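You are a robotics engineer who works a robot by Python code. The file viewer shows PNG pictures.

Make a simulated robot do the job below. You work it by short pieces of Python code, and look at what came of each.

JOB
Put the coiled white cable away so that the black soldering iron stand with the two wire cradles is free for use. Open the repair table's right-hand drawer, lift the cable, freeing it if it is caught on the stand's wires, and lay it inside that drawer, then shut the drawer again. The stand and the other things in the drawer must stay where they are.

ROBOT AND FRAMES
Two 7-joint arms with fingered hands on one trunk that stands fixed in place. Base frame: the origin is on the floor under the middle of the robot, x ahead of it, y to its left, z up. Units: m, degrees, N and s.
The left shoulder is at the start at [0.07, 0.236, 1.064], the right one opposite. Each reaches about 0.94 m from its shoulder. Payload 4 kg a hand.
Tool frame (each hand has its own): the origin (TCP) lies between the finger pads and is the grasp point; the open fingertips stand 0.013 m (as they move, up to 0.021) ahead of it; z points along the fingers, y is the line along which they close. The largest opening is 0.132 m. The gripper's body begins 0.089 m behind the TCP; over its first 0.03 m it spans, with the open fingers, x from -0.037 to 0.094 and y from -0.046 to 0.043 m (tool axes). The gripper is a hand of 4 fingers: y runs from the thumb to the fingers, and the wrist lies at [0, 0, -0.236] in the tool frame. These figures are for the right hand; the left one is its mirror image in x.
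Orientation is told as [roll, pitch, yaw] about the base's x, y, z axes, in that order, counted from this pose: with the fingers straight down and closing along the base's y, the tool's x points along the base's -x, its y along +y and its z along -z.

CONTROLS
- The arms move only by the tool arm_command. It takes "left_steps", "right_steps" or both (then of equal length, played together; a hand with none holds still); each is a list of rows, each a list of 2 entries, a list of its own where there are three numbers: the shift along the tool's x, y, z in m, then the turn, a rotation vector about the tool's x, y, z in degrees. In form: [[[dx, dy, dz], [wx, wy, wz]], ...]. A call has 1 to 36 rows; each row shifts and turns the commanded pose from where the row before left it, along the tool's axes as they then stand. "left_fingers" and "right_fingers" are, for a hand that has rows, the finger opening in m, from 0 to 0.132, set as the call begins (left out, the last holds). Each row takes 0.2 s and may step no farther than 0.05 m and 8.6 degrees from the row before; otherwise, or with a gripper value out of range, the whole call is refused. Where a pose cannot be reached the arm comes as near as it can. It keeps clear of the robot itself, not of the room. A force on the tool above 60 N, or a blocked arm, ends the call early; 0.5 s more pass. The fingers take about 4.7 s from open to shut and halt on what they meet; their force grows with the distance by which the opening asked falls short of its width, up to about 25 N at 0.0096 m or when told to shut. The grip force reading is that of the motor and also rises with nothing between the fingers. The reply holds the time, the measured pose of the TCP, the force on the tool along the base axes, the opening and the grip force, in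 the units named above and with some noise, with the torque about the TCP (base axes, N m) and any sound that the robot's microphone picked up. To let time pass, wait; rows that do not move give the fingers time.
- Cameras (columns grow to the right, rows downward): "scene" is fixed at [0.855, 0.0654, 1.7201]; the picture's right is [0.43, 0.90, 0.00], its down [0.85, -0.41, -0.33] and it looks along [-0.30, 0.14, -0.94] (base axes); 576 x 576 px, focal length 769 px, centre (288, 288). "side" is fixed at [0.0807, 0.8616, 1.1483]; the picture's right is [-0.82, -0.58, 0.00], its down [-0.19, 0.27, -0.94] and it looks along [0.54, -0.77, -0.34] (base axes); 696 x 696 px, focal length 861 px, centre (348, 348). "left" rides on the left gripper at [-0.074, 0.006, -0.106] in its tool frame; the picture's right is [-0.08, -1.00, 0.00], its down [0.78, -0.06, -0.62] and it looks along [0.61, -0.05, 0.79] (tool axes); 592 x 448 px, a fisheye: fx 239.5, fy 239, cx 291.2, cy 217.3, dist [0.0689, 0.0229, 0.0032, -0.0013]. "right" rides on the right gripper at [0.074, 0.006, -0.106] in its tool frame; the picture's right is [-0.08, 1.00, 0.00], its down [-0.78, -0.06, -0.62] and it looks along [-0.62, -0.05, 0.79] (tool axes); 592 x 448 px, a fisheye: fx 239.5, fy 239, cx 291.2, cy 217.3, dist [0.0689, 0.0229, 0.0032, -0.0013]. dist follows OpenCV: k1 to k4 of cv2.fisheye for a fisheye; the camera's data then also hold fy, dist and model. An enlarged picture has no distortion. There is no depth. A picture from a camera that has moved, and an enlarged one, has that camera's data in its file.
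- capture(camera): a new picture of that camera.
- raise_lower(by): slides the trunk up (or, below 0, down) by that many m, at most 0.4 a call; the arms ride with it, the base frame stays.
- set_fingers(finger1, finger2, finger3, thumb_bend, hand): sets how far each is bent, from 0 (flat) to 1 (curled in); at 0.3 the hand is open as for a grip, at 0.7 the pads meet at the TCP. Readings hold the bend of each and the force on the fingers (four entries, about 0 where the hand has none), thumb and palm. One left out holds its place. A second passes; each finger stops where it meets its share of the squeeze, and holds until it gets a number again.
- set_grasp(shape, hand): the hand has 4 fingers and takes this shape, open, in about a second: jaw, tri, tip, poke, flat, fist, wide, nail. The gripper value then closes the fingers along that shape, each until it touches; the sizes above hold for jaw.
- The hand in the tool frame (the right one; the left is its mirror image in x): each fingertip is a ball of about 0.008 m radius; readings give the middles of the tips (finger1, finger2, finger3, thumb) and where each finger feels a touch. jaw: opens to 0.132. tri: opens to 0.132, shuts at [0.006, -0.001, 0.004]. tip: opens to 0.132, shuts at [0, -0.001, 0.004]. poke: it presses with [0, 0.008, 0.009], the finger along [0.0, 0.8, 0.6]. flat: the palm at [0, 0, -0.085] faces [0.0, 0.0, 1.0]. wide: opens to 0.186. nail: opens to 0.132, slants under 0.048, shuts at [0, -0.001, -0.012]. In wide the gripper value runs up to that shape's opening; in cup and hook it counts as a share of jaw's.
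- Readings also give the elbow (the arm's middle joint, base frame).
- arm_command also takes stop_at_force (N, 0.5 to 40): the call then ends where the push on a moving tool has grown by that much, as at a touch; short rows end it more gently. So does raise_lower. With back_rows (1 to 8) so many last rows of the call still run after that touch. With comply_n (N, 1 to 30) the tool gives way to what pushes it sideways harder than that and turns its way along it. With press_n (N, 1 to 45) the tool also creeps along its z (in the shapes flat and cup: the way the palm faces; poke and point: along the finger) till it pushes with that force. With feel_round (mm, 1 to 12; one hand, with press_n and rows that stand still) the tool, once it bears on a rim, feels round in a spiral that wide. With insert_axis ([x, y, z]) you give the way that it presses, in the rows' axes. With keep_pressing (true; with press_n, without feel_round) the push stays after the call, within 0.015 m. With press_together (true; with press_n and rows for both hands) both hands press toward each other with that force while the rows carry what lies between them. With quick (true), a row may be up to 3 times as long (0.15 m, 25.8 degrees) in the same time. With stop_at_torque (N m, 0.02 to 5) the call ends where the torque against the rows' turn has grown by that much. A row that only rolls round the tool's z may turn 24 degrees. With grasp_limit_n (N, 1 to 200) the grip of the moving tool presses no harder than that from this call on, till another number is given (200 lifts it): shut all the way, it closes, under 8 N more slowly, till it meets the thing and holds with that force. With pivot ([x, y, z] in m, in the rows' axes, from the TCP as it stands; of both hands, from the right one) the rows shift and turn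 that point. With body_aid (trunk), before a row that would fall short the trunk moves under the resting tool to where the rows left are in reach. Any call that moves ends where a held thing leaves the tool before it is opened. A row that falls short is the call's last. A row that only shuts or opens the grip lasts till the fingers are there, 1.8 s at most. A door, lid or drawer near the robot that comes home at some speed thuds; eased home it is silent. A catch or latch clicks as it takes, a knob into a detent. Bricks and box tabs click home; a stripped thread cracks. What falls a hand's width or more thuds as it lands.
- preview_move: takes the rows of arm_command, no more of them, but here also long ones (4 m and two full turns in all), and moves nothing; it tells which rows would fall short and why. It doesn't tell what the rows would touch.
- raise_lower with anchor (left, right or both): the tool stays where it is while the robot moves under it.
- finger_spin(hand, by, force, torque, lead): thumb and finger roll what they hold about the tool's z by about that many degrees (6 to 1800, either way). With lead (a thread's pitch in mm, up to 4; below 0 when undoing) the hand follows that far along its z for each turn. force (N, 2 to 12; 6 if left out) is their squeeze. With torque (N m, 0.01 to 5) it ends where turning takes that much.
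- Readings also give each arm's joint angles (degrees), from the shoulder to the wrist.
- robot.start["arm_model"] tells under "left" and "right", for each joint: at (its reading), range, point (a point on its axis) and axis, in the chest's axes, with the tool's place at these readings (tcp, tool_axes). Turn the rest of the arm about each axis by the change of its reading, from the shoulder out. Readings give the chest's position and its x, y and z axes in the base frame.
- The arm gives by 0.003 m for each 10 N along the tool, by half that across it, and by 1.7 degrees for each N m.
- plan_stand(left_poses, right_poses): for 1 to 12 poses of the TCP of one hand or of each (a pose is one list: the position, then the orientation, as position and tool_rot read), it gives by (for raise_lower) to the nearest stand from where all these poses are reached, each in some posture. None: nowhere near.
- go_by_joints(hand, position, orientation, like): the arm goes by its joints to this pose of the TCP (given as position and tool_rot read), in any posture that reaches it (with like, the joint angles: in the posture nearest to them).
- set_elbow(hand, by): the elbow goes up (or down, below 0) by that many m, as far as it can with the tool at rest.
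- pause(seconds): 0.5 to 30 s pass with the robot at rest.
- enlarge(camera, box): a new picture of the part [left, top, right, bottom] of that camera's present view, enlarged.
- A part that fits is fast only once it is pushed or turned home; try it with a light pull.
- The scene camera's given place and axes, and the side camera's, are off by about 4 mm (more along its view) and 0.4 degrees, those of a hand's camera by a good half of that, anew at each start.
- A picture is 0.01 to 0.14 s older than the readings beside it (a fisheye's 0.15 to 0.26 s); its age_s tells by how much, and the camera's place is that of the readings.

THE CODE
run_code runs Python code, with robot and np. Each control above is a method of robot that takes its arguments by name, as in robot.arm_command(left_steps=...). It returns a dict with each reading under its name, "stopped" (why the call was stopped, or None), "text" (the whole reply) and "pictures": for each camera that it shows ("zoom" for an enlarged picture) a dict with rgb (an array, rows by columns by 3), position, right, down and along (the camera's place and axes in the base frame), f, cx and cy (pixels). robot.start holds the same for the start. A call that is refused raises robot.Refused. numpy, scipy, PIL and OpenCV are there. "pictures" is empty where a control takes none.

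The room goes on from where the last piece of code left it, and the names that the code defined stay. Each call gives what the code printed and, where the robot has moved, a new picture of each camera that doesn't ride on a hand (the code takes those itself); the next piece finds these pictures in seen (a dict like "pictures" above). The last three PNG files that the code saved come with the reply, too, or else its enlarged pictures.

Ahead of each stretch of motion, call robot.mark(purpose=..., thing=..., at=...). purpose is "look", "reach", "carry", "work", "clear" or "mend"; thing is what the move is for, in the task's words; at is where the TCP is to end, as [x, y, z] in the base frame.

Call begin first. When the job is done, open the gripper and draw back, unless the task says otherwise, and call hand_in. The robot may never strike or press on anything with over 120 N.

Request:
begin()

```text
The code runs in /workdir/runs/start0.
time_s: 0.0
left_position: [0.5313, 0.4125, 1.0335]
left_tool_rot: [-0.1, -0.1, 0.1]
left_contact_force: [-0.9, 0.5, -0.3]
left_wrist_torque: [0.04, 0.0, 0.01]
left_width: 0.1318
left_finger_force: 0.0
left_shape: jaw
left_bend: [0.3, 0.3, 0.3, 0.3]
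left_finger forces: [0.0, 0.0, 0.0, 0.0, 0.1, 0.0]
left_fingertips: [[-0.0235, 0.0745, 0.0047], [0.0001, 0.0743, 0.0041], [0.0223, 0.0742, 0.0046], [-0.0007, -0.0762, 0.0037]]
left_joint angles: [-26.5, 146.3, 26.6, 81.4, -83.8, 49.6, -158.6]
left_elbow: [0.2273, 0.4165, 1.3152]
right_position: [0.5872, -0.0362, 0.9795]
right_tool_rot: [-0.1, 0.0, 0.0]
right_contact_force: [0.7, 0.5, -0.7]
right_wrist_torque: [-0.03, 0.0, 0.02]
right_width: 0.1321
right_finger_force: 0.0
right_shape: jaw
right_bend: [0.3, 0.3, 0.3, 0.3]
right_finger forces: [0.0, 0.0, 0.0, 0.0, 0.1, 0.0]
right_fingertips: [[0.0225, 0.0739, 0.0046], [0.0003, 0.0731, 0.005], [-0.0232, 0.0748, 0.0047], [-0.0007, -0.0747, 0.0033]]
right_joint angles: [129.1, 2.0, -118.3, 67.1, -83.7, 45.6, 57.6]
right_elbow: [0.3477, -0.2202, 1.2701]
trunk travel left (down, up): [-0.543, 0.397]
chest position: [0.0028, 0.0004, 1.0632]
chest axes: [[1.0, 0.0004, -0.0037], [-0.0004, 1.0, -0.0013], [0.0037, 0.0013, 1.0]]
at 0 s; pictures: scene, side
```

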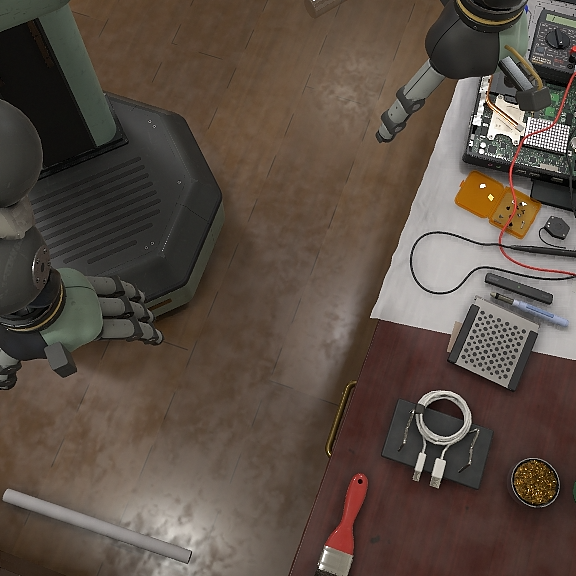

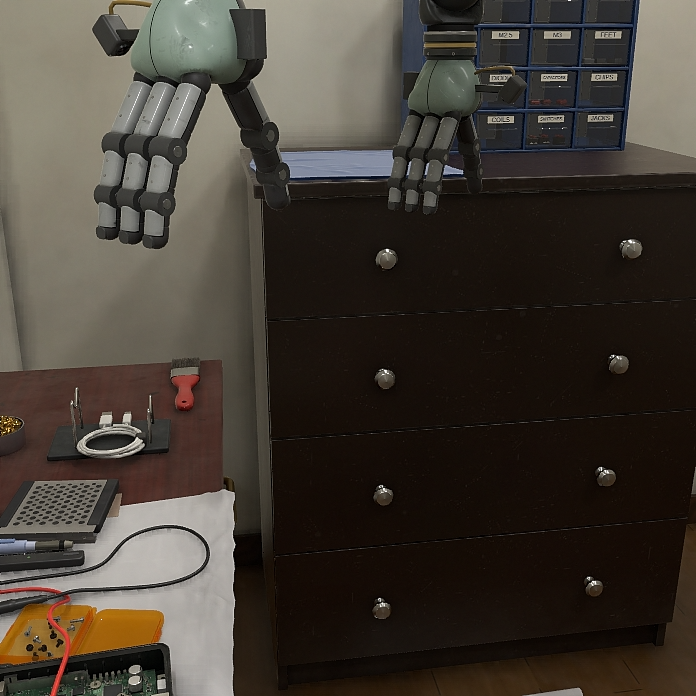

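```python
import numpy as np, cv2, json
from PIL import Image
print(robot.start.keys())
for k,p in robot.start['pictures'].items():
    print(k,{a:(b if a!='rgb' else b.shape) for a,b in p.items()})
print(robot.start['arm_model'])
def save(p,name):
    Image.fromarray(np.asarray(p['rgb']).astype(np.uint8)).save(name)
z1=robot.enlarge(camera='scene',box=[370,370,510,510])['pictures']['zoom']; save(z1,'z1.png')
z2=robot.enlarge(camera='side',box=[35,350,185,500])['pictures']['zoom']; save(z2,'z2.png')
z3=robot.enlarge(camera='scene',box=[280,350,410,480])['pictures']['zoom']; save(z3,'z3.png')
print({a:(b if a!='rgb' else b.shape) for a,b in z1.items()})
```

```text
dict_keys(['stopped', 'text', 'time_s', 'left_position', 'left_tool_rot', 'left_contact_force', 'left_wrist_torque', 'left_width', 'left_finger_force', 'left_shape', 'left_bend', 'left_finger forces', 'left_fingertips', 'left_joint angles', 'left_elbow', 'right_position', 'right_tool_rot', 'right_contact_force', 'right_wrist_torque', 'right_width', 'right_finger_force', 'right_shape', 'right_bend', 'right_finger forces', 'right_fingertips', 'right_joint angles', 'right_elbow', 'trunk travel left (down, up)', 'chest position', 'chest axes', 'pictures', 'arm_model'])
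scene {'position': array([0.855 , 0.0654, 1.7201]), 'right': array([0.4316, 0.9021, 0.    ]), 'down': array([ 0.8521, -0.4077, -0.3283]), 'along': array([-0.2962,  0.1417, -0.9446]), 'f': 769.3, 'cx': 288.0, 'cy': 288.0, 'age_s': 0.017, 'rgb': (576, 576, 3)}
right {'position': array([ 0.5142, -0.0314,  1.0859]), 'right': array([ 0.0783,  0.9969, -0.0021]), 'down': array([ 0.7862, -0.0604,  0.6149]), 'along': array([ 0.6129, -0.0497, -0.7886]), 'f': 239.5, 'cx': 291.2, 'cy': 217.3, 'fy': 239.0, 'dist': array([ 0.0689,  0.0229,  0.0032, -0.0013]), 'model': 'fisheye', 'age_s': 0.187, 'rgb': (448, 592, 3)}
left {'position': array([0.6048, 0.4189, 1.1403]), 'right': array([ 0.0774, -0.997 ,  0.0033]), 'down': array([-0.7871, -0.0591,  0.6139]), 'along': array([-0.6118, -0.0501, -0.7894]), 'f': 239.5, 'cx': 291.2, 'cy': 217.3, 'fy': 239.0, 'dist': array([ 0.0689,  0.0229,  0.0032, -0.0013]), 'model': 'fisheye', 'age_s': 0.197, 'rgb': (448, 592, 3)}
side {'position': array([0.0807, 0.8616, 1.1483]), 'right': array([-0.8158, -0.5783,  0.    ]), 'down': array([-0.1945,  0.2744, -0.9417]), 'along': array([ 0.5446, -0.7683, -0.3363]), 'f': 861.3, 'cx': 348.0, 'cy': 348.0, 'age_s': 0.044, 'rgb': (696, 696, 3)}
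{'left': {'at': [-26.45, 146.35, 26.58, 81.4, -83.8, 49.65, -158.61], 'range': [[-66.0, 170.0], [-23.0, 147.0], [-147.0, 147.0], [2.0, 144.0], [-84.0, 84.0], [-115.0, 115.0], [-172.0, 172.0]], 'point': [[0.066, 0.1608, 0.0007], [0.066, 0.2341, 0.0008], [0.1044, 0.2917, 0.0787], [0.2225, 0.4146, 0.255], [0.4976, 0.3535, 0.2623], [0.52, 0.4093, 0.2117], [0.5206, 0.4093, 0.1568]], 'axis': [[0.0, -1.0, -0.0013], [0.897, 0.0006, -0.4421], [-0.368, -0.5532, -0.7474], [0.1823, 0.7453, -0.6414], [-0.2275, -0.6026, -0.7649], [-0.9313, 0.3642, -0.0099], [-0.0109, -0.0005, 0.9999]], 'slides': [False, False, False, False, False, False, False], 'tcp': [0.5226, 0.4094, -0.0246], 'tool_axes': [[-0.9999, -0.0006, -0.0109], [-0.0006, 1.0, 0.0005], [0.0109, 0.0005, -0.9999]]}, 'right': {'at': [129.11, 1.95, -118.31, 67.06, -83.67, 45.65, 57.59], 'range': [[-66.0, 170.0], [-23.0, 147.0], [-147.0, 147.0], [2.0, 144.0], [-84.0, 84.0], [-115.0, 115.0], [-172.0, 172.0]], 'point': [[0.066, -0.1637, 0.0003], [0.066, -0.2369, 0.0002], [0.1466, -0.2406, 0.0662], [0.3448, -0.2214, 0.2093], [0.5311, -0.0099, 0.2115], [0.5789, -0.0399, 0.1569], [0.5792, -0.0398, 0.1019]], 'axis': [[0.0, -1.0, -0.0013], [0.6337, 0.001, -0.7736], [0.7732, -0.0349, 0.6332], [-0.5453, 0.4731, 0.6919], [0.5858, -0.3754, 0.7183], [0.5358, 0.8443, 0.0043], [0.0062, 0.0011, -1.0]], 'slides': [False, False, False, False, False, False, False], 'tcp': [0.5803, -0.0396, -0.0794], 'tool_axes': [[-1.0, -0.0002, -0.0062], [-0.0002, 1.0, 0.0011], [0.0062, 0.0011, -1.0]]}}
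{'position': array([0.855 , 0.0654, 1.7201]), 'right': array([0.4316, 0.9021, 0.    ]), 'down': array([ 0.8521, -0.4077, -0.3283]), 'along': array([-0.2962,  0.1417, -0.9446]), 'f': 3165.3, 'cx': -337.4, 'cy': -337.4, 'age_s': 0.017, 'rgb': (576, 576, 3)}
at 0 s; pictures: z1.png, z2.png, z3.png
```

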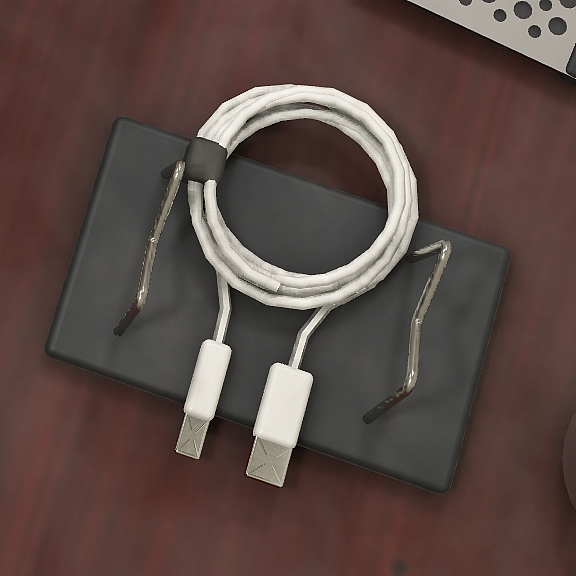

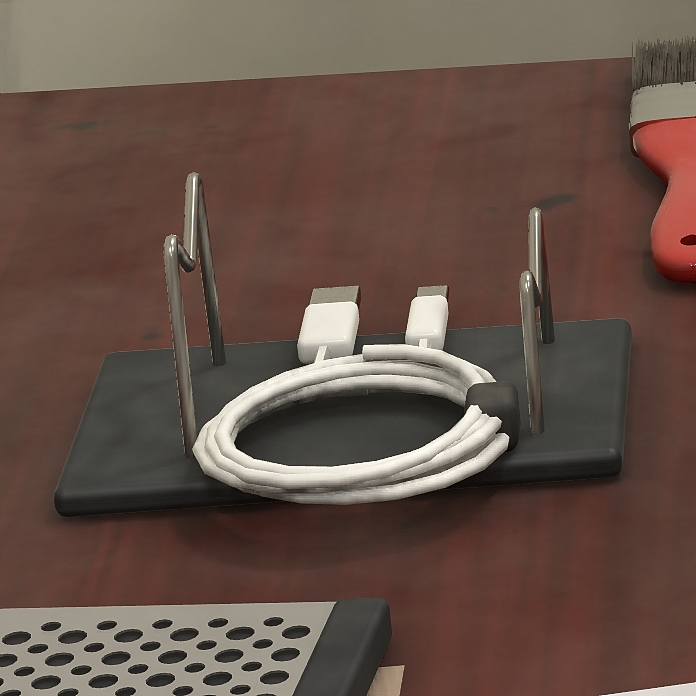

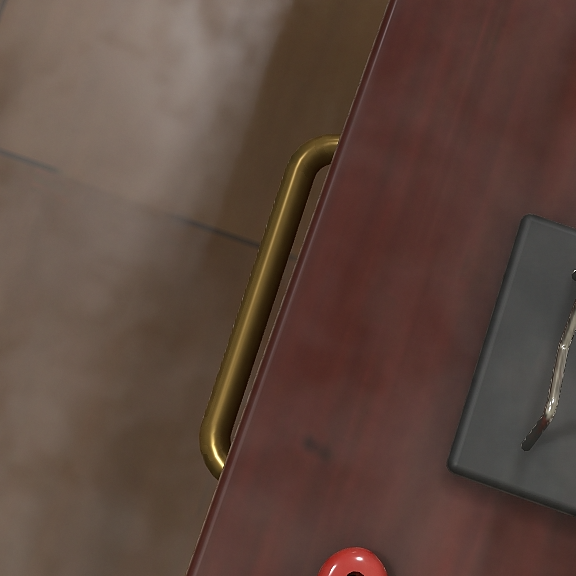

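```python
pl=robot.capture(camera='left')['pictures']['left']; pr=robot.capture(camera='right')['pictures']['right']
def save2(p,name,s=2):
    im=Image.fromarray(np.asarray(p['rgb']).astype(np.uint8)); im.resize((im.width*s,im.height*s),Image.LANCZOS).save(name)
save2(pl,'l.png'); save2(pr,'r.png')
z4=robot.enlarge(camera='side',box=[170,430,290,550])['pictures']['zoom']; save(z4,'z4.png')
```

```text
at 0 s; pictures: l.png, r.png, z4.png
```

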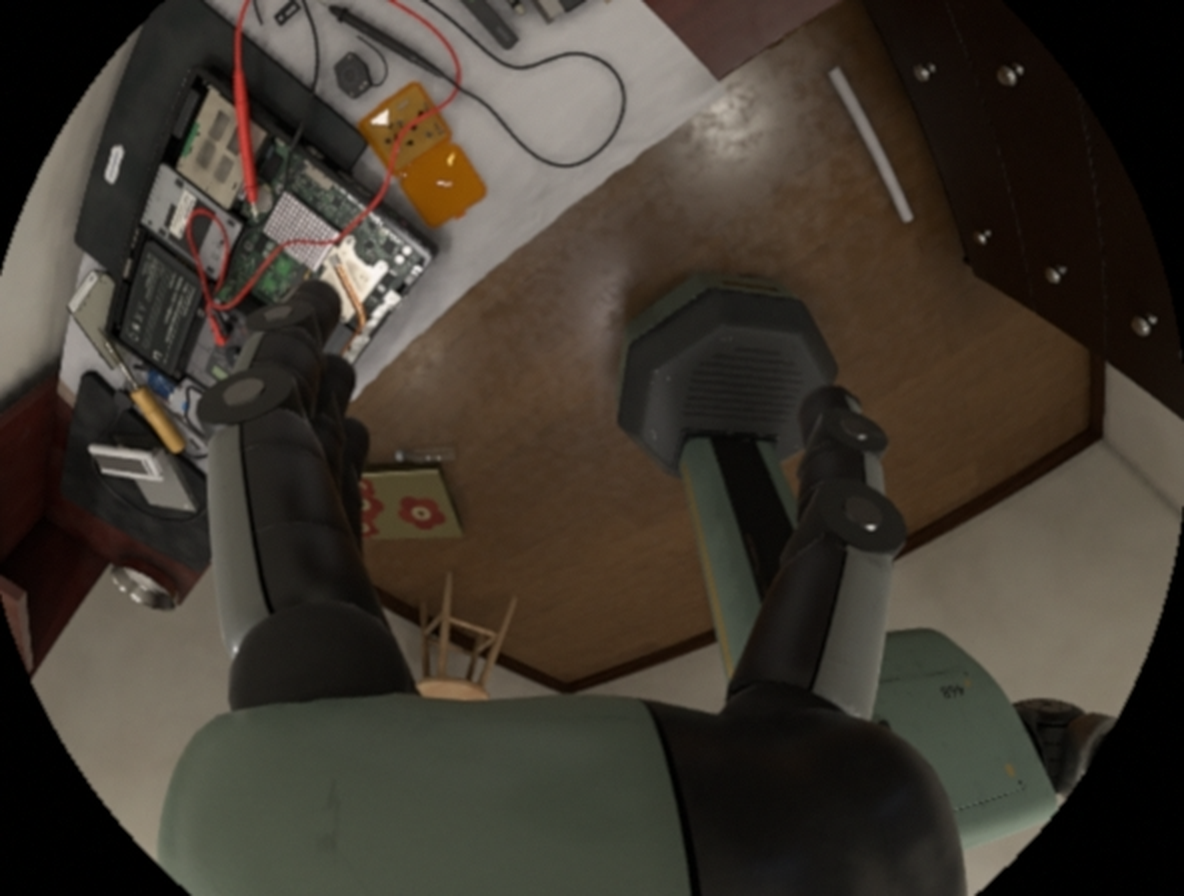

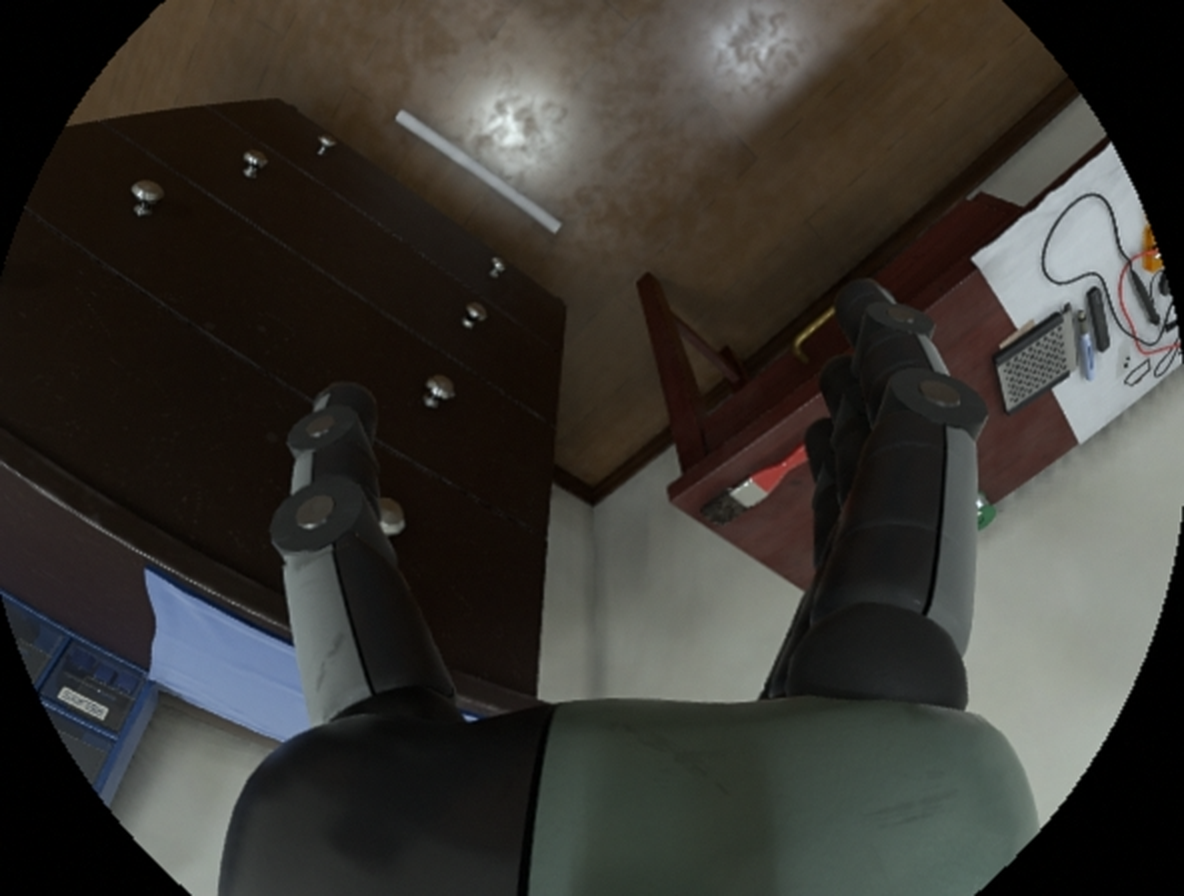

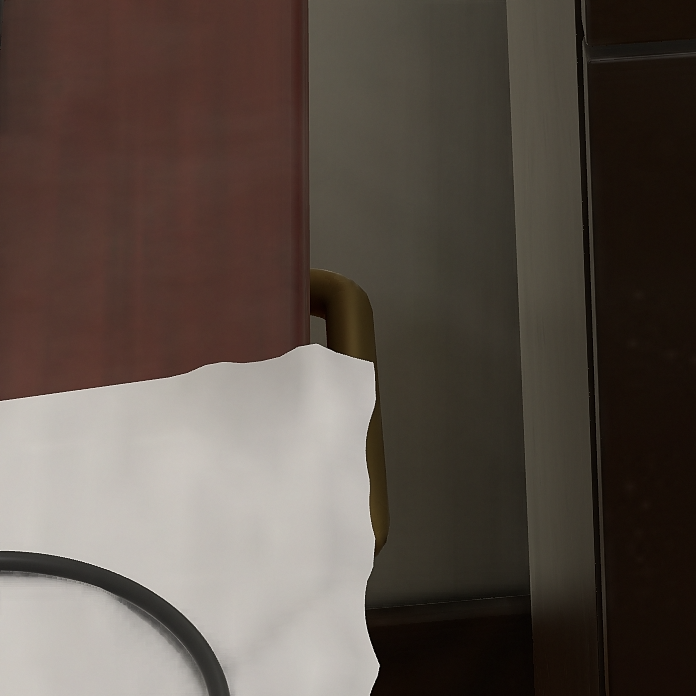

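```python
from scipy.spatial.transform import Rotation as Rot, Slerp
def ray(p,u,v):
    if p.get('model')=='fisheye':
        K=np.array([[p['f'],0,p['cx']],[0,p['fy'],p['cy']],[0,0,1.]])
        x=(u-p['cx'])/p['f']; y=(v-p['cy'])/p['fy']; td=np.hypot(x,y); k=p['dist']; t=td
        for _ in range(30):
            g=t*(1+k[0]*t**2+k[1]*t**4+k[2]*t**6+k[3]*t**8)-td
            dg=1+3*k[0]*t**2+5*k[1]*t**4+7*k[2]*t**6+9*k[3]*t**8
            t-=g/dg
        c=np.array([np.sin(t)*x/max(td,1e-9),np.sin(t)*y/max(td,1e-9),np.cos(t)])
    else:
        c=np.array([(u-p['cx'])/p['f'],(v-p['cy'])/p.get('fy',p['f']),1.])
    d=c[0]*np.array(p['right'])+c[1]*np.array(p['down'])+c[2]*np.array(p['along'])
    return np.array(p['position']),d/np.linalg.norm(d)
def proj(p,X):
    d=np.array(X)-np.array(p['position']); c=np.array([d@p['right'],d@p['down'],d@p['along']])
    if p.get('model')=='fisheye':
        r=np.hypot(c[0],c[1]); t=np.arctan2(r,c[2]); k=p['dist']
        td=t*(1+k[0]*t**2+k[1]*t**4+k[2]*t**6+k[3]*t**8)
        return np.array([p['cx']+p['f']*td*c[0]/r,p['cy']+p['fy']*td*c[1]/r])
    return np.array([p['cx']+p['f']*c[0]/c[2],p['cy']+p.get('fy',p['f'])*c[1]/c[2]])
def tri(*obs):
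    A=np.zeros((3,3));b=np.zeros(3);rs=[]
    for p,u,v in obs:
        o,d=ray(p,u,v);M=np.eye(3)-np.outer(d,d);A+=M;b+=M@o;rs.append((o,M))
    X=np.linalg.solve(A,b)
    return X,[float(np.linalg.norm(M@(X-o))) for o,M in rs]
def onz(p,u,v,z):
    o,d=ray(p,u,v);return o+d*(z-o[2])/d[2]
np.set_printoptions(precision=4,suppress=True)
S=robot.start['pictures']['scene'];D=robot.start['pictures']['side']
pts={'standcorner near-front':((119,118),(622,452)),'standcorner far-front':((46,351),(628,320)),'standcorner near-back':((512,250),(56,493)),'standcorner far-back':((450,492),(107,354)),
'tall near top':((445,244),(171,237)),'tall far top':((408,390),(194,175)),'short near top':((179,165),(527,273)),'short far top':((140,303),(536,210)),
'tall far foot':((366,420),(219,363)),'short far foot':((117,333),(547,342)),
'usbA tip':((264,483),(336,287)),'usbC tip':((187,456),(432,286)),'cable end':((278,287),(364,351)),'strap':((205,160),(492,388))}
for k,(a,b) in pts.items():
    print(k,*tri((z1,*a),(z2,*b)))
print('cloth corner',tri((S,371,317),(D,233,492),(pr,973/2,259/2),(pl,720/2,79/2)))
print('table corner',tri((D,222,361),(pr,672/2,497/2)))
print('handle far corner',tri((z3,212,443),(z4,348,292),(pr,798/2,343/2)))
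print('handle far corner',tri((z3,212,443),(z4,348,292)))
zr=robot.enlarge(camera='right',box=[330,80,530,260])['pictures']['zoom']; save(zr,'zr.png')
print({a:(b if a!='rgb' else b.shape) for a,b in zr.items()})
im=np.asarray(zr['rgb']).astype(float); Image.fromarray((255*(im/255)**0.55).astype(np.uint8)).resize((im.shape[1]*2,im.shape[0]*2),Image.LANCZOS).save('zr.png')
```

```text
standcorner near-front [0.7412 0.277  0.7249] [0.003051547466295407, 0.0030515474662956028]
standcorner far-front [0.7958 0.2224 0.7249] [0.0026811813974550905, 0.00268118139745501]
standcorner near-back [0.8316 0.3683 0.7256] [0.0022456179485456466, 0.0022456179485456657]
standcorner far-back [0.8865 0.3133 0.7257] [0.002790541086952428, 0.0027905410869523443]
tall near top [0.823  0.3348 0.7807] [0.0018494779486743992, 0.0018494779486744222]
tall far top [0.8548 0.3041 0.7785] [0.0022073945166081665, 0.002207394516608373]
short near top [0.7667 0.2784 0.7654] [0.0022936647051438755, 0.0022936647051439744]
short far top [0.7976 0.2481 0.7638] [0.0027473893971507804, 0.0027473893971508346]
tall far foot [0.8571 0.3013 0.7264] [0.0021547791449887848, 0.0021547791449887223]
short far foot [0.8007 0.2449 0.7259] [0.0023455325909693524, 0.0023455325909694613]
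usbA tip [0.8596 0.2623 0.7323] [0.002654044590241019, 0.0026540445902409147]
usbC tip [0.8426 0.2455 0.7308] [0.0025654786092248402, 0.002565478609224689]
cable end [0.8105 0.2936 0.7392] [0.0023171039950063764, 0.0023171039950063157]
strap [0.7666 0.292  0.7406] [0.002272152902993526, 0.0022721529029937]
cloth corner (array([0.6293, 0.3043, 0.7184]), [0.005171084180690377, 0.008894628818879424, 0.004972538155338429, 0.013526992191441286])
table corner (array([0.8864, 0.0351, 0.7232]), [0.002050410785884538, 0.002050410785884728])
handle far corner (array([0.7506, 0.1772, 0.6397]), [0.00446261379228728, 0.005732394121503176, 0.0059030009191339385])
handle far corner (array([0.7517, 0.1731, 0.6348]), [0.0030531280046237064, 0.0030531280046234713])
{'position': array([ 0.5142, -0.0314,  1.0859]), 'right': array([ 0.0783,  0.9969, -0.0021]), 'down': array([ 0.7862, -0.0604,  0.6149]), 'along': array([ 0.6129, -0.0497, -0.7886]), 'f': 449.0, 'cx': -74.1, 'cy': 433.6, 'age_s': 0.187, 'rgb': (592, 592, 3)}
at 0 s; pictures: zr.png
```

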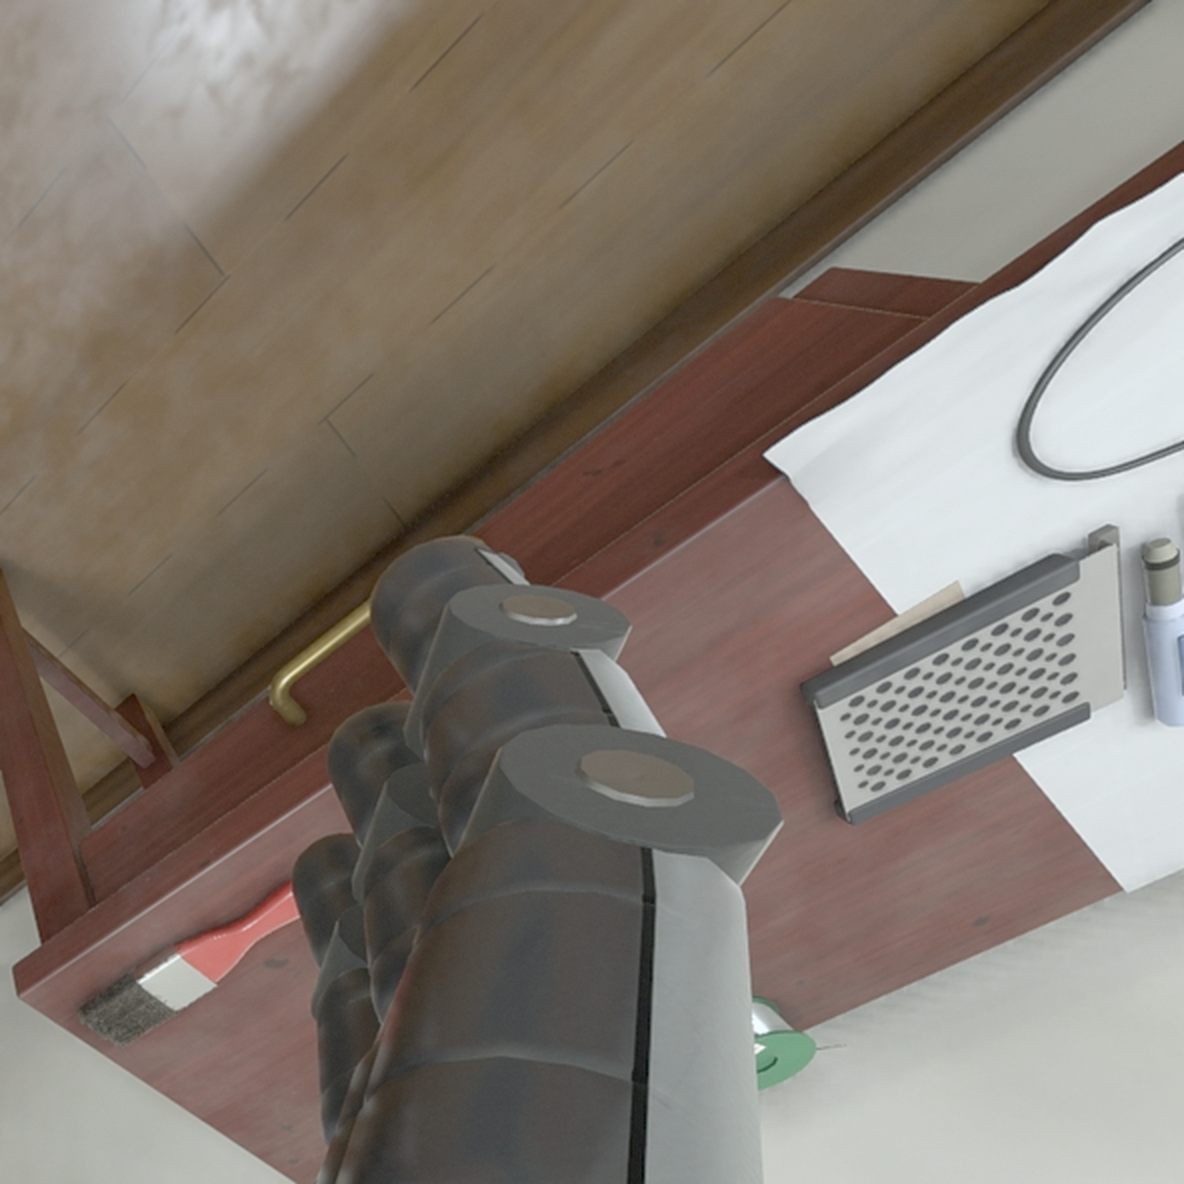

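```python
ZT=0.72
e1=onz(z3,391,0,ZT); e2=onz(z3,187,575,ZT); e3=onz(S,289,575,ZT); e0=onz(S,378,321,ZT)
print(e0,e1,e2,e3)
for a,b in((e1,e2),(e0,e3)):
    t=(a-b)/np.linalg.norm(a-b); print(t,np.degrees(np.arctan2(-t[0],t[1])))
print('right cam edge',onz(zr,785/2,476/2,ZT),onz(zr,20/2,995/2,ZT),onz(zr,330/2,790/2,ZT))
print('side cam edge',onz(z4,308,0,ZT),onz(z4,309,340,ZT),onz(D,222,361,ZT))
print('handle far corner',tri((z3,212,443),(zr,281/2,690/2)))
print('brush hole',tri((S,360,479),(D,185,404)))
print('cloth/edge',tri((S,378,320),(zr,787/2,476/2),(z4,309,345)))
print('cloth/edge',tri((S,378,320),(zr,787/2,476/2)))
print('dresser knobs')
for a,b in [((386,259),(390,517)),((385,379),(439,388)),((383,495),(476,313)),((381,608),(498,265)),((619,364),(147,192)),((606,477),(255,159)),((594,587),(327,143))]:
    print(tri((D,*a),(pr,b[0]/2,b[1]/2)))
print('dresser top corner',tri((D,251,184),(pr,538/2,700/2)))
```

```text
[0.6368 0.3051 0.72  ] [0.667  0.2744 0.72  ] [0.7921 0.1435 0.72  ] [0.8759 0.0568 0.72  ]
[-0.6907  0.7231  0.    ] 43.6871180041147
[-0.6935  0.7204  0.    ] 43.909784685295904
right cam edge [0.6358 0.3186 0.72  ] [0.8999 0.0356 0.72  ] [0.7691 0.1798 0.72  ]
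side cam edge [0.7286 0.1997 0.72  ] [0.6322 0.3025 0.72  ] [0.8884 0.0312 0.72  ]
handle far corner (array([0.7535, 0.1766, 0.6481]), [0.0031056390848041306, 0.0031056390848042095])
brush hole (array([0.8102, 0.1842, 0.7271]), [0.0028679145466869414, 0.002867914546686997])
cloth/edge (array([0.6328, 0.3074, 0.7242]), [0.004377762995447326, 0.005707880595676773, 0.004919726280429025])
cloth/edge (array([0.6348, 0.3056, 0.7308]), [0.0038404402753750913, 0.003840440275375106])
dresser knobs
(array([ 0.7715, -0.2065,  0.8398]), [0.004122619639670559, 0.004122619639670605])
(array([ 0.7773, -0.2164,  0.6396]), [0.0045492011147942575, 0.004549201114794312])
(array([ 0.7773, -0.2141,  0.4305]), [0.005321879883083794, 0.005321879883083818])
(array([ 0.7778, -0.216 ,  0.2025]), [0.0041093124436919, 0.0041093124436920835])
(array([ 0.497 , -0.5026,  0.6338]), [0.006432486109701298, 0.006432486109701418])
(array([ 0.4964, -0.4981,  0.424 ]), [0.0064919249957499535, 0.006491924995749887])
(array([ 0.4975, -0.4988,  0.1958]), [0.00800949357134198, 0.008009493571341973])
dresser top corner (array([ 0.933 , -0.1013,  0.9375]), [0.012160119276177002, 0.01216011927617679])
at 0 s; pictures: none, as the robot has not moved
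```

```python
from scipy.optimize import least_squares
ang=np.radians(43.7); n=np.array([np.cos(ang),np.sin(ang),0]); t=np.array([-np.sin(ang),np.cos(ang),0]); up=np.array([0,0,1.])
def T(X): X=np.array(X); return np.array([X@n,X@t,X[2]])
def B(a,b,z): return a*n+b*t+z*up
R0=np.diag([-1.,1,-1])
def rpy2R(r): return Rot.from_euler('xyz',r,degrees=True).as_matrix()@R0
def R2rpy(R): return Rot.from_matrix(R@R0.T).as_euler('xyz',degrees=True)
AM=robot.start['arm_model']
CH=np.array(robot.start['chest position']); CA=np.array(robot.start['chest axes']).T
def fk(h,q,dz=0,allp=False):
    m=AM[h]; Rr=np.eye(3); tt=np.zeros(3); P=[]
    for i in range(7):
        p=np.array(m['point'][i]); ax=np.array(m['axis'][i]); ax=ax/np.linalg.norm(ax)
        P.append(Rr@p+tt)
        Ri=Rot.from_rotvec(ax*np.radians(q[i]-m['at'][i])).as_matrix()
        tt=tt+Rr@(p-Ri@p); Rr=Rr@Ri
    X=CH+dz*up+CA@(Rr@np.array(m['tcp'])+tt); Rt=CA@Rr@np.array(m['tool_axes']).T
    if allp: return X,Rt,[CH+dz*up+CA@p for p in P]
    return X,Rt
def ik(h,X,Rt,q0,dz=0,w=2e-5):
    rg=np.array(AM[h]['range']); q0=np.clip(q0,rg[:,0]+.01,rg[:,1]-.01)
    def f(q):
        x,r=fk(h,q,dz); return np.r_[x-X,0.2*Rot.from_matrix(r@Rt.T).as_rotvec(),w*(q-q0)]
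    s=least_squares(f,q0,bounds=(rg[:,0],rg[:,1]))
    return s.x,np.linalg.norm(s.fun[:3]),np.degrees(np.linalg.norm(s.fun[3:6])/.2)
for h in('left','right'): print(fk(h,robot.start[h+'_joint angles']))
def RR(z,y):
    z=z/np.linalg.norm(z); y=y-z*(y@z); y=y/np.linalg.norm(y); return np.c_[np.cross(y,z),y,z]
for k,(a,b) in pts.items(): print(k,T(tri((z1,*a),(z2,*b))[0]))
for z in (0.635,0.645): print('bar',T(onz(z3,305,160,z)),T(onz(z3,212,443,z)))
print('ring',[T(onz(z1,u,v,0.735)) for u,v in((303,197),(340,91),(267,305),(195,160),(411,232))])
H=B(0.665,-0.34,0.64)
for pit in(0,10,20,30):
  for s in (1,-1):
    Rg=RR(n*np.cos(np.radians(pit))-up*np.sin(np.radians(pit)),s*up)
    r=robot.plan_stand(right_poses=[list(H)+list(R2rpy(Rg)),list(H-0.25*n)+list(R2rpy(Rg))])
    print(pit,s,r['text'])
C=B(0.787,-0.29,0.737)
for th in (10,20,25,30,40):
  for s in (1,-1):
    Rg=RR(n*np.sin(np.radians(th))-up*np.cos(np.radians(th)),s*t)
    r=robot.plan_stand(left_poses=[list(C)+list(R2rpy(Rg)),list(C+0.08*up)+list(R2rpy(Rg))])
    print('L',th,s,r['text'])
```

```text
(array([0.5252, 0.4102, 1.0357]), array([[-0.9999, -0.0013,  0.0068],
       [-0.0013,  1.    , -0.0009],
       [-0.0068, -0.0009, -0.9999]]))
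(array([ 0.5828, -0.0395,  0.9816]), array([[-1.    ,  0.    ,  0.0025],
       [ 0.    ,  1.    , -0.0007],
       [-0.0025, -0.0007, -1.    ]]))
standcorner near-front [ 0.7272 -0.3118  0.7249]
standcorner far-front [ 0.729  -0.389   0.7249]
standcorner near-back [ 0.8557 -0.3083  0.7256]
standcorner far-back [ 0.8574 -0.3859  0.7257]
tall near top [ 0.8263 -0.3265  0.7807]
tall far top [ 0.828  -0.3707  0.7785]
short near top [ 0.7467 -0.3285  0.7654]
short far top [ 0.748  -0.3717  0.7638]
tall far foot [ 0.8278 -0.3744  0.7264]
short far foot [ 0.7481 -0.3761  0.7259]
usbA tip [ 0.8027 -0.4043  0.7323]
usbC tip [ 0.7788 -0.4046  0.7308]
cable end [ 0.7888 -0.3477  0.7392]
strap [ 0.756  -0.3185  0.7406]
bar [ 0.6637 -0.2988  0.635 ] [ 0.6661 -0.3942  0.635 ]
bar [ 0.6637 -0.301   0.645 ] [ 0.6661 -0.3956  0.645 ]
ring [array([ 0.7908, -0.3173,  0.735 ]), array([ 0.792 , -0.2812,  0.735 ]), array([ 0.7902, -0.3531,  0.735 ]), array([ 0.7559, -0.3182,  0.735 ]), array([ 0.8253, -0.3158,  0.735 ])]
0 1 by: -0.3
0 -1 by: -0.3
10 1 by: -0.3
10 -1 by: -0.3
20 1 by: -0.3
20 -1 by: -0.3
30 1 by: -0.3
30 -1 by: -0.3
L 10 1 by: None
L 10 -1 by: None
L 20 1 by: 0.0
L 20 -1 by: 0.0
L 25 1 by: 0.0
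L 25 -1 by: 0.0
L 30 1 by: -0.1
L 30 -1 by: -0.1
L 40 1 by: -0.1
L 40 -1 by: -0.1
at 0 s; pictures: scene, side
```

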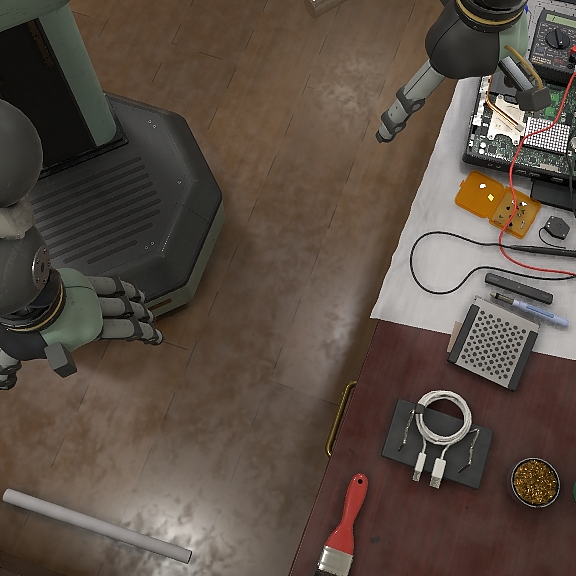

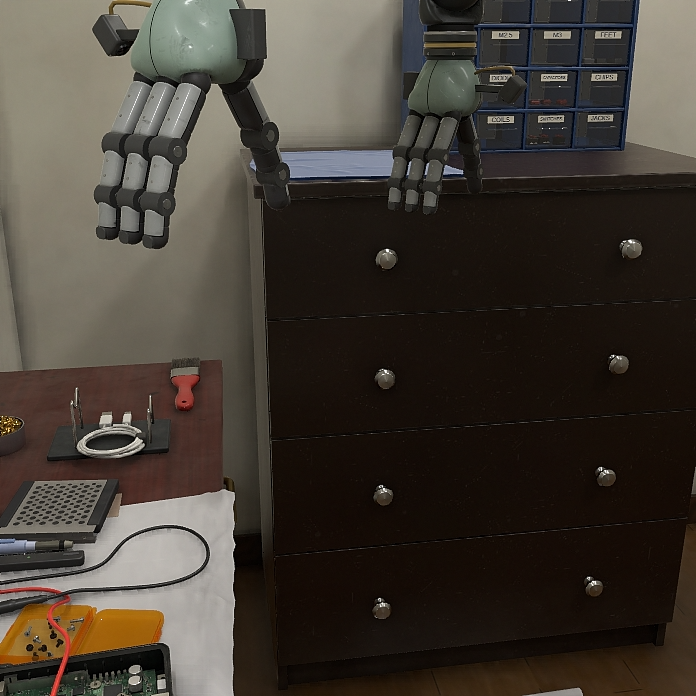

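```python
def interp(X0,Ra,X1,Rb,N):
    sl=Slerp([0,1],Rot.from_matrix([Ra,Rb]))
    return [(X0+(X1-X0)*s,sl(s).as_matrix()) for s in np.linspace(0,1,N+1)[1:]]
def track(h,poses,q,dz,verbose=False):
    q=np.array(q,float); worst=(0,0)
    for X,Rt in poses:
        q,e,a=ik(h,X,Rt,q,dz); worst=(max(worst[0],e),max(worst[1],a))
        if verbose: print(np.round(q),round(e,4),round(a,1))
    return q,np.round(worst,4),(round(e,4),round(a,1))
H=B(0.665,-0.347,0.64)
st=robot.start
def Rh(pit,s=1): return RR(n*np.cos(np.radians(pit))-up*np.sin(np.radians(pit)),s*up)
def Rc(th,s=1): return RR(n*np.sin(np.radians(th))-up*np.cos(np.radians(th)),s*t)
for dz in(-0.15,-0.2):
  for pit in(0,15,25):
    for s in(1,-1):
        P=interp(np.array(st['right_position'])+dz*up,rpy2R(st['right_tool_rot']),H-0.08*n,Rh(pit,s),14)+interp(H-0.08*n,Rh(pit,s),H,Rh(pit,s),3)
        q,w,e=track('right',P,st['right_joint angles'],dz)
        q2,w2,e2=track('right',interp(H,Rh(pit,s),H-0.25*n,Rh(pit,s),6),q,dz)
        print('R',dz,pit,s,np.round(q),w,e,np.round(q2),w2)
  for th in (20,25,30,35):
        P=interp(np.array(st['left_position'])+dz*up,rpy2R(st['left_tool_rot']),C+0.07*up,Rc(th),10)+interp(C+0.07*up,Rc(th),C,Rc(th),3)
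        q,w,e=track('left',P,st['left_joint angles'],dz)
        print('L',dz,th,np.round(q),w,e)
```

```text
R -0.15 0 1 [  63.    6. -101.   66.   28.  -14.   71.] [0.     0.0015] (np.float64(0.0), np.float64(0.0)) [  58.   41. -112.  116.   47.  -19.   48.] [0.     0.0004]
R -0.15 0 -1 [  84.   -4. -141.   63.   40.  -32.  -73.] [0.     0.0207] (np.float64(0.0), np.float64(0.0)) [  82.   25. -147.  113.   73.  -30. -121.] [0.     0.0005]
R -0.15 15 1 [  74.    8. -103.   73.    7.  -23.   85.] [0.     0.0013] (np.float64(0.0), np.float64(0.0)) [  72.   43. -114.  123.   28.  -35.   63.] [0.     0.0006]
R -0.15 15 -1 [  97.   -6. -142.   73.   18.  -30.  -55.] [0.     0.0047] (np.float64(0.0), np.float64(0.0)) [  96.   27. -147.  122.   49.  -41. -104.] [0.     0.0013]
R -0.15 25 1 [  81.    6. -103.   73.   -9.  -23.   96.] [0.     0.0012] (np.float64(0.0), np.float64(0.0)) [  81.   42. -112.  125.    5.  -41.   83.] [0.     0.0008]
R -0.15 25 -1 [ 104.  -10. -144.   73.    6.  -22.  -41.] [0.     0.0021] (np.float64(0.0), np.float64(0.0)) [ 108.   24. -147.  125.   26.  -43.  -80.] [0.     0.0016]
L -0.15 20 [ -66.  147.   63.   67.  -70.    3. -104.] [ 0.0265 11.7608] (np.float64(0.0253), np.float64(10.7))
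L -0.15 25 [ -66.  147.   63.   69.  -69.   -2. -103.] [ 0.0233 10.366 ] (np.float64(0.0228), np.float64(9.6))
L -0.15 30 [ -66.  147.   63.   72.  -69.   -7. -101.] [0.0208 9.1777] (np.float64(0.0208), np.float64(8.8))
L -0.15 35 [-66. 147.  62.  75. -69. -12. -99.] [0.0194 8.2179] (np.float64(0.0194), np.float64(8.2))
R -0.2 0 1 [  68.    9. -100.   73.   25.  -19.   72.] [0.     0.0015] (np.float64(0.0), np.float64(0.0)) [  63.   43. -110.  122.   44.  -24.   49.] [0.     0.0003]
R -0.2 0 -1 [  92.   -3. -141.   71.   37.  -35.  -70.] [0.     0.0228] (np.float64(0.0), np.float64(0.0)) [  89.   26. -147.  120.   71.  -33. -121.] [0.     0.0008]
R -0.2 15 1 [  79.   10. -101.   78.    2.  -26.   89.] [0.     0.0013] (np.float64(0.0), np.float64(0.0)) [  77.   45. -111.  128.   19.  -39.   70.] [0.     0.0008]
R -0.2 15 -1 [ 105.   -6. -143.   78.   14.  -30.  -48.] [0.     0.0044] (np.float64(0.0), np.float64(0.0)) [ 106.   28. -147.  127.   43.  -43.  -96.] [0.     0.0015]
R -0.2 25 1 [  86.    7. -100.   76.  -15.  -24.  100.] [0.     0.0011] (np.float64(0.0), np.float64(0.0)) [  87.   44. -107.  129.   -8.  -42.   94.] [0.     0.0006]
R -0.2 25 -1 [ 112.  -10. -145.   77.    4.  -20.  -36.] [0.     0.0017] (np.float64(0.0), np.float64(0.0)) [ 119.   23. -147.  129.   18.  -43.  -69.] [0.     0.0015]
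L -0.2 20 [ -66.  147.   72.   63.  -77.   -0. -109.] [ 0.0285 13.8543] (np.float64(0.0257), np.float64(11.3))
L -0.2 25 [ -66.  147.   72.   66.  -77.   -5. -107.] [ 0.0248 12.297 ] (np.float64(0.0227), np.float64(10.0))
L -0.2 30 [ -66.  147.   71.   69.  -77.   -9. -105.] [ 0.0218 10.8972] (np.float64(0.0202), np.float64(8.9))
L -0.2 35 [ -66.  147.   71.   72.  -76.  -14. -103.] [0.0193 9.6399] (np.float64(0.0182), np.float64(8.0))
at 0 s; pictures: none, as the robot has not moved
```

```python
def rows_from(X0,Ra,poses):
    rows=[];X=np.array(X0);Rr=Ra
    for X1,R1 in poses:
        rows.append([[float(v) for v in Rr.T@(X1-X)],[float(v) for v in Rot.from_matrix(Rr.T@R1).as_rotvec(degrees=True)]]);X,Rr=X1,R1
    return rows
XL=np.array(st['left_position']);RL=rpy2R(st['left_tool_rot'])
for th in(25,35):
    P=interp(XL,RL,C+0.15*up,Rc(th),12)+interp(C+0.15*up,Rc(th),C+0.1*up,Rc(th),2)
    print(th,robot.preview_move(left_steps=rows_from(XL,RL,P))['text'])
rng=np.random.default_rng(0)
rg=np.array(AM['left']['range'])
for th in (25,30):
  for dz in (0,-0.12):
    print('th',th,'dz',dz)
    for i in range(10):
        q,e,a=ik('left',C+0.1*up,Rc(th),rng.uniform(rg[:,0],rg[:,1]),dz,w=1e-6)
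        if e<1e-3: print(np.round(q),fk('left',q,dz,True)[2][3])
```

```text
25 left hand would fall short: row 8, 9, 10, 11, 12 (row 8: joint 2, 5 at its end (1 is at the shoulder); short by 0.012 m and 2.0 degrees; another posture of the arm reaches the last pose; with body_aid the robot looks for a place from which the rows are in reach)
left fingertips at the last pose, as now bent (base frame): [[0.733, 0.402, 0.844], [0.718, 0.387, 0.834], [0.703, 0.373, 0.824], [0.821, 0.278, 0.835]]
35 left hand would fall short: row 10, 11, 12 (row 10: joint 1, 2, 5 at its end (1 is at the shoulder); short by 0.018 m and 3.0 degrees; another posture of the arm reaches the last pose; with body_aid the robot looks for a place from which the rows are in reach)
left fingertips at the last pose, as now bent (base frame): [[0.732, 0.401, 0.848], [0.719, 0.388, 0.834], [0.705, 0.375, 0.821], [0.822, 0.279, 0.835]]
th 25 dz 0
[117. -13. 147.  63.  22.  37. -29.] [0.3856 0.1718 1.195 ]
[  95.   20.  -88.   36.  -84.  -22. -122.] [0.4049 0.3215 1.0962]
[  96.   20.  -91.   37.  -83.  -19. -121.] [0.4046 0.3213 1.0997]
[  75.   14.  -12.   36.  -84.  -89. -149.] [0.4039 0.3098 1.003 ]
[ 93. -19.  83.  45.  74.   4.  17.] [0.4073 0.1536 1.0863]
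th 25 dz -0.12
[ 120.    9. -147.   43.  -68.   33. -104.] [0.3808 0.2693 1.0953]
[  70.   12.  -20.   61.   18. -111.  117.] [0.4002 0.2989 0.8559]
[  71.    8.    0.   58.  -35. -112.  158.] [0.4047 0.2805 0.8615]
[115. -14. 116.  45.  65.  35.   3.] [0.3871 0.1797 1.0749]
[  71.   13.  -23.   60.   26. -112.  111.] [0.4011 0.2999 0.8602]
[ 112.    9. -121.   26.  -84.   13. -122.] [0.3967 0.2648 1.0582]
[  74.   13.  -32.   54.   46. -113.   96.] [0.4053 0.2979 0.8774]
th 30 dz 0
[ 66.   5. -29.  46.  84. -94.  63.] [0.398  0.252  0.9496]
[  55.   12.   -9.   67.  -28. -101.  159.] [0.3668 0.3027 0.8956]
[  54.   13.  -14.   69.   -8. -101.  143.] [0.3626 0.3062 0.8897]
[118. -17. 147.  69.  17.  31. -30.] [0.3793 0.1502 1.1981]
[ 113.   15. -141.   58.  -61.   12.  -92.] [0.3907 0.3066 1.1765]
[  55.   13.  -12.   69.  -17. -101.  150.] [0.3639 0.3047 0.8913]
th 30 dz -0.12
[ 124.   10. -147.   53.  -65.   26.  -97.] [0.3698 0.2806 1.1134]
[  75.    5.    9.   50.  -71. -115. -172.] [0.4104 0.2722 0.8842]
[  71.   15.  -33.   62.   41. -111.  102.] [0.3981 0.31   0.8571]
[ 113.   16. -112.   41.  -84.   -1. -115.] [0.3887 0.3034 1.0642]
[ 113.   16. -113.   41.  -84.   -1. -115.] [0.3885 0.3032 1.0648]
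at 0 s; pictures: scene, side
```

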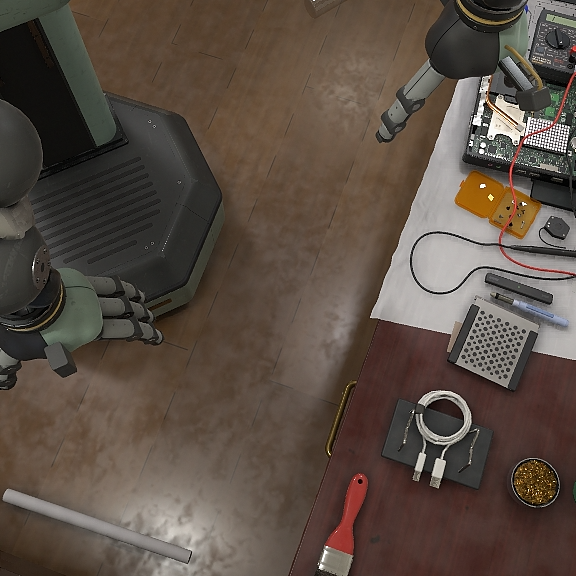

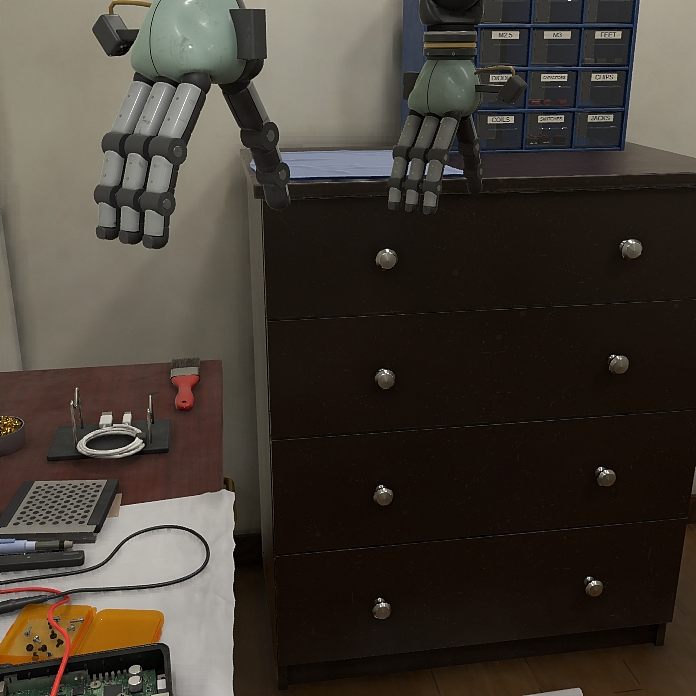

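```python
C=B(0.791,-0.287,0.735)
qs=np.array(st['left_joint angles'])
for dz in (-0.1,-0.15):
  for th in (25,30,35):
    for hh in (0,0.06,0.12):
        q,e,a=ik('left',C+hh*up,Rc(th),np.array([105,25,-115,55,-75,0,-110.]),dz)
        print(dz,th,hh,np.round(q),round(e,4),round(a,1),fk('left',q,dz,True)[2][3])
dz=-0.12
Rg=Rc(28); Xg=C-0.13*Rg[:,2]
q,e,a=ik('left',Xg,Rg,np.array([105,30,-115,55,-75,0,-110.]),dz);print(q,e,a)
for s in np.linspace(0,1,9):
    X,Rt,P=fk('left',qs+(q-qs)*s,dz,True);print(round(s,2),X,Rt[:,2],P[3])
# present family: least tilt
from scipy.optimize import minimize
def famA(X):
    best=None
    for i in range(6):
        x0=np.r_[qs+rng.normal(0,10,7),-20]; bd=[tuple(b) for b in rg]+[(-50,10)]; bd[1]=(100,147)
        x0=np.clip(x0,[b[0] for b in bd],[b[1] for b in bd])
        r=minimize(lambda x:100*fk('left',x[:7],x[7]/100)[1][2,2],x0,bounds=bd,constraints={'type':'eq','fun':lambda x:100*(fk('left',x[:7],x[7]/100)[0]-X)},method='SLSQP',options={'maxiter':300})
        if r.success and(best is None or r.fun<best.fun):best=r
    return best.x,fk('left',best.x[:7],best.x[7]/100)[1][:,2]
print(famA(C)); print(famA(B(0.6,-0.33,0.62)))
```

```text
-0.1 25 0 [ 104.   18. -117.   43.  -75.    2. -111.] 0.0 0.0 [0.4008 0.3174 1.0309]
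-0.1 25 0.06 [ 109.   16. -118.   39.  -79.    6. -115.] 0.0 0.0 [0.3972 0.3029 1.0588]
-0.1 25 0.12 [ 113.   10. -126.   29.  -82.   17. -120.] 0.0 0.0 [0.395  0.2694 1.0817]
-0.1 30 0 [ 105.   21. -116.   52.  -73.   -5. -106.] 0.0 0.0 [0.3958 0.3329 1.0344]
-0.1 30 0.06 [ 110.   19. -116.   49.  -78.   -2. -108.] 0.0 0.0 [0.3907 0.324  1.0634]
-0.1 30 0.12 [ 114.   16. -117.   42.  -82.    3. -113.] 0.0 0.0 [0.3865 0.3043 1.0892]
-0.1 35 0 [ 105.   22. -117.   58.  -73.  -11. -101.] 0.0 0.0 [0.3927 0.3416 1.036 ]
-0.1 35 0.06 [ 110.   22. -116.   56.  -77.   -8. -103.] 0.0 0.0 [0.3865 0.3359 1.0655]
-0.1 35 0.12 [ 115.   19. -116.   52.  -81.   -4. -107.] 0.0 0.0 [0.3806 0.3224 1.0926]
-0.15 25 0 [ 108.   16. -118.   40.  -78.    5. -114.] 0.0 0.0 [0.3977 0.3063 1.0045]
-0.15 25 0.06 [ 112.   11. -123.   31.  -82.   13. -119.] 0.0 0.0 [0.3954 0.2768 1.0282]
-0.15 25 0.12 [ 116.    3. -147.   23.  -79.   39. -120.] 0.0008 0.4 [0.3921 0.2363 1.0442]
-0.15 30 0 [ 109.   20. -116.   50.  -77.   -2. -108.] 0.0 0.0 [0.3915 0.3261 1.0087]
-0.15 30 0.06 [ 113.   17. -117.   44.  -81.    2. -112.] 0.0 0.0 [0.3871 0.3086 1.0352]
-0.15 30 0.12 [ 117.   11. -123.   32.  -84.   10. -119.] 0.0 0.0 [0.3846 0.2725 1.0563]
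-0.15 35 0 [ 109.   22. -116.   57.  -76.   -9. -103.] 0.0 0.0 [0.3875 0.3373 1.0107]
-0.15 35 0.06 [ 114.   20. -116.   53.  -80.   -5. -107.] 0.0 0.0 [0.3815 0.3253 1.0383]
-0.15 35 0.12 [ 118.   16. -117.   44.  -83.   -0. -112.] 0.0 0.0 [0.3766 0.3026 1.0626]
[ 121.0633   18.6237 -119.8218   59.6948  -84.        6.9865 -100.8933] 2.5446476896844825e-06 0.0010839007160939043
0.0 [0.5252 0.4102 0.9157] [ 0.0068 -0.0009 -0.9999] [0.2262 0.4157 1.1966]
0.12 [0.4596 0.5698 0.9212] [ 0.1773 -0.074  -0.9813] [0.1314 0.4964 1.1652]
0.25 [0.4011 0.6474 0.8383] [ 0.2696 -0.2059 -0.9407] [0.074  0.5532 1.0852]
0.38 [0.4013 0.6324 0.7207] [ 0.2837 -0.3753 -0.8824] [0.0753 0.5804 0.9885]
0.5 [0.4563 0.5471 0.6319] [ 0.2116 -0.5144 -0.831 ] [0.1333 0.576  0.913 ]
0.62 [0.5312 0.4359 0.6018] [ 0.0872 -0.5382 -0.8383] [0.224  0.5419 0.8879]
0.75 [0.6021 0.3443 0.6269] [ 0.013  -0.3887 -0.9212] [0.3125 0.4831 0.9223]
0.88 [0.6685 0.2992 0.7039] [ 0.0982 -0.0736 -0.9924] [0.3661 0.4066 1.0036]
1.0 [0.726  0.2968 0.8498] [ 0.3394  0.3243 -0.8829] [0.3662 0.3199 1.1044]
(array([ -66.    ,  147.    ,   53.675 ,   58.4966,  -54.6349,   23.647 ,
       -166.6475,  -13.7454]), array([ 0.3997, -0.1112, -0.9099]))
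(array([ -66.    ,  147.    ,   69.4071,   82.5799,  -67.7164,   17.8128,
       -169.3328,  -25.464 ]), array([ 0.2267, -0.192 , -0.9548]))
at 0 s; pictures: none, as the robot has not moved
```

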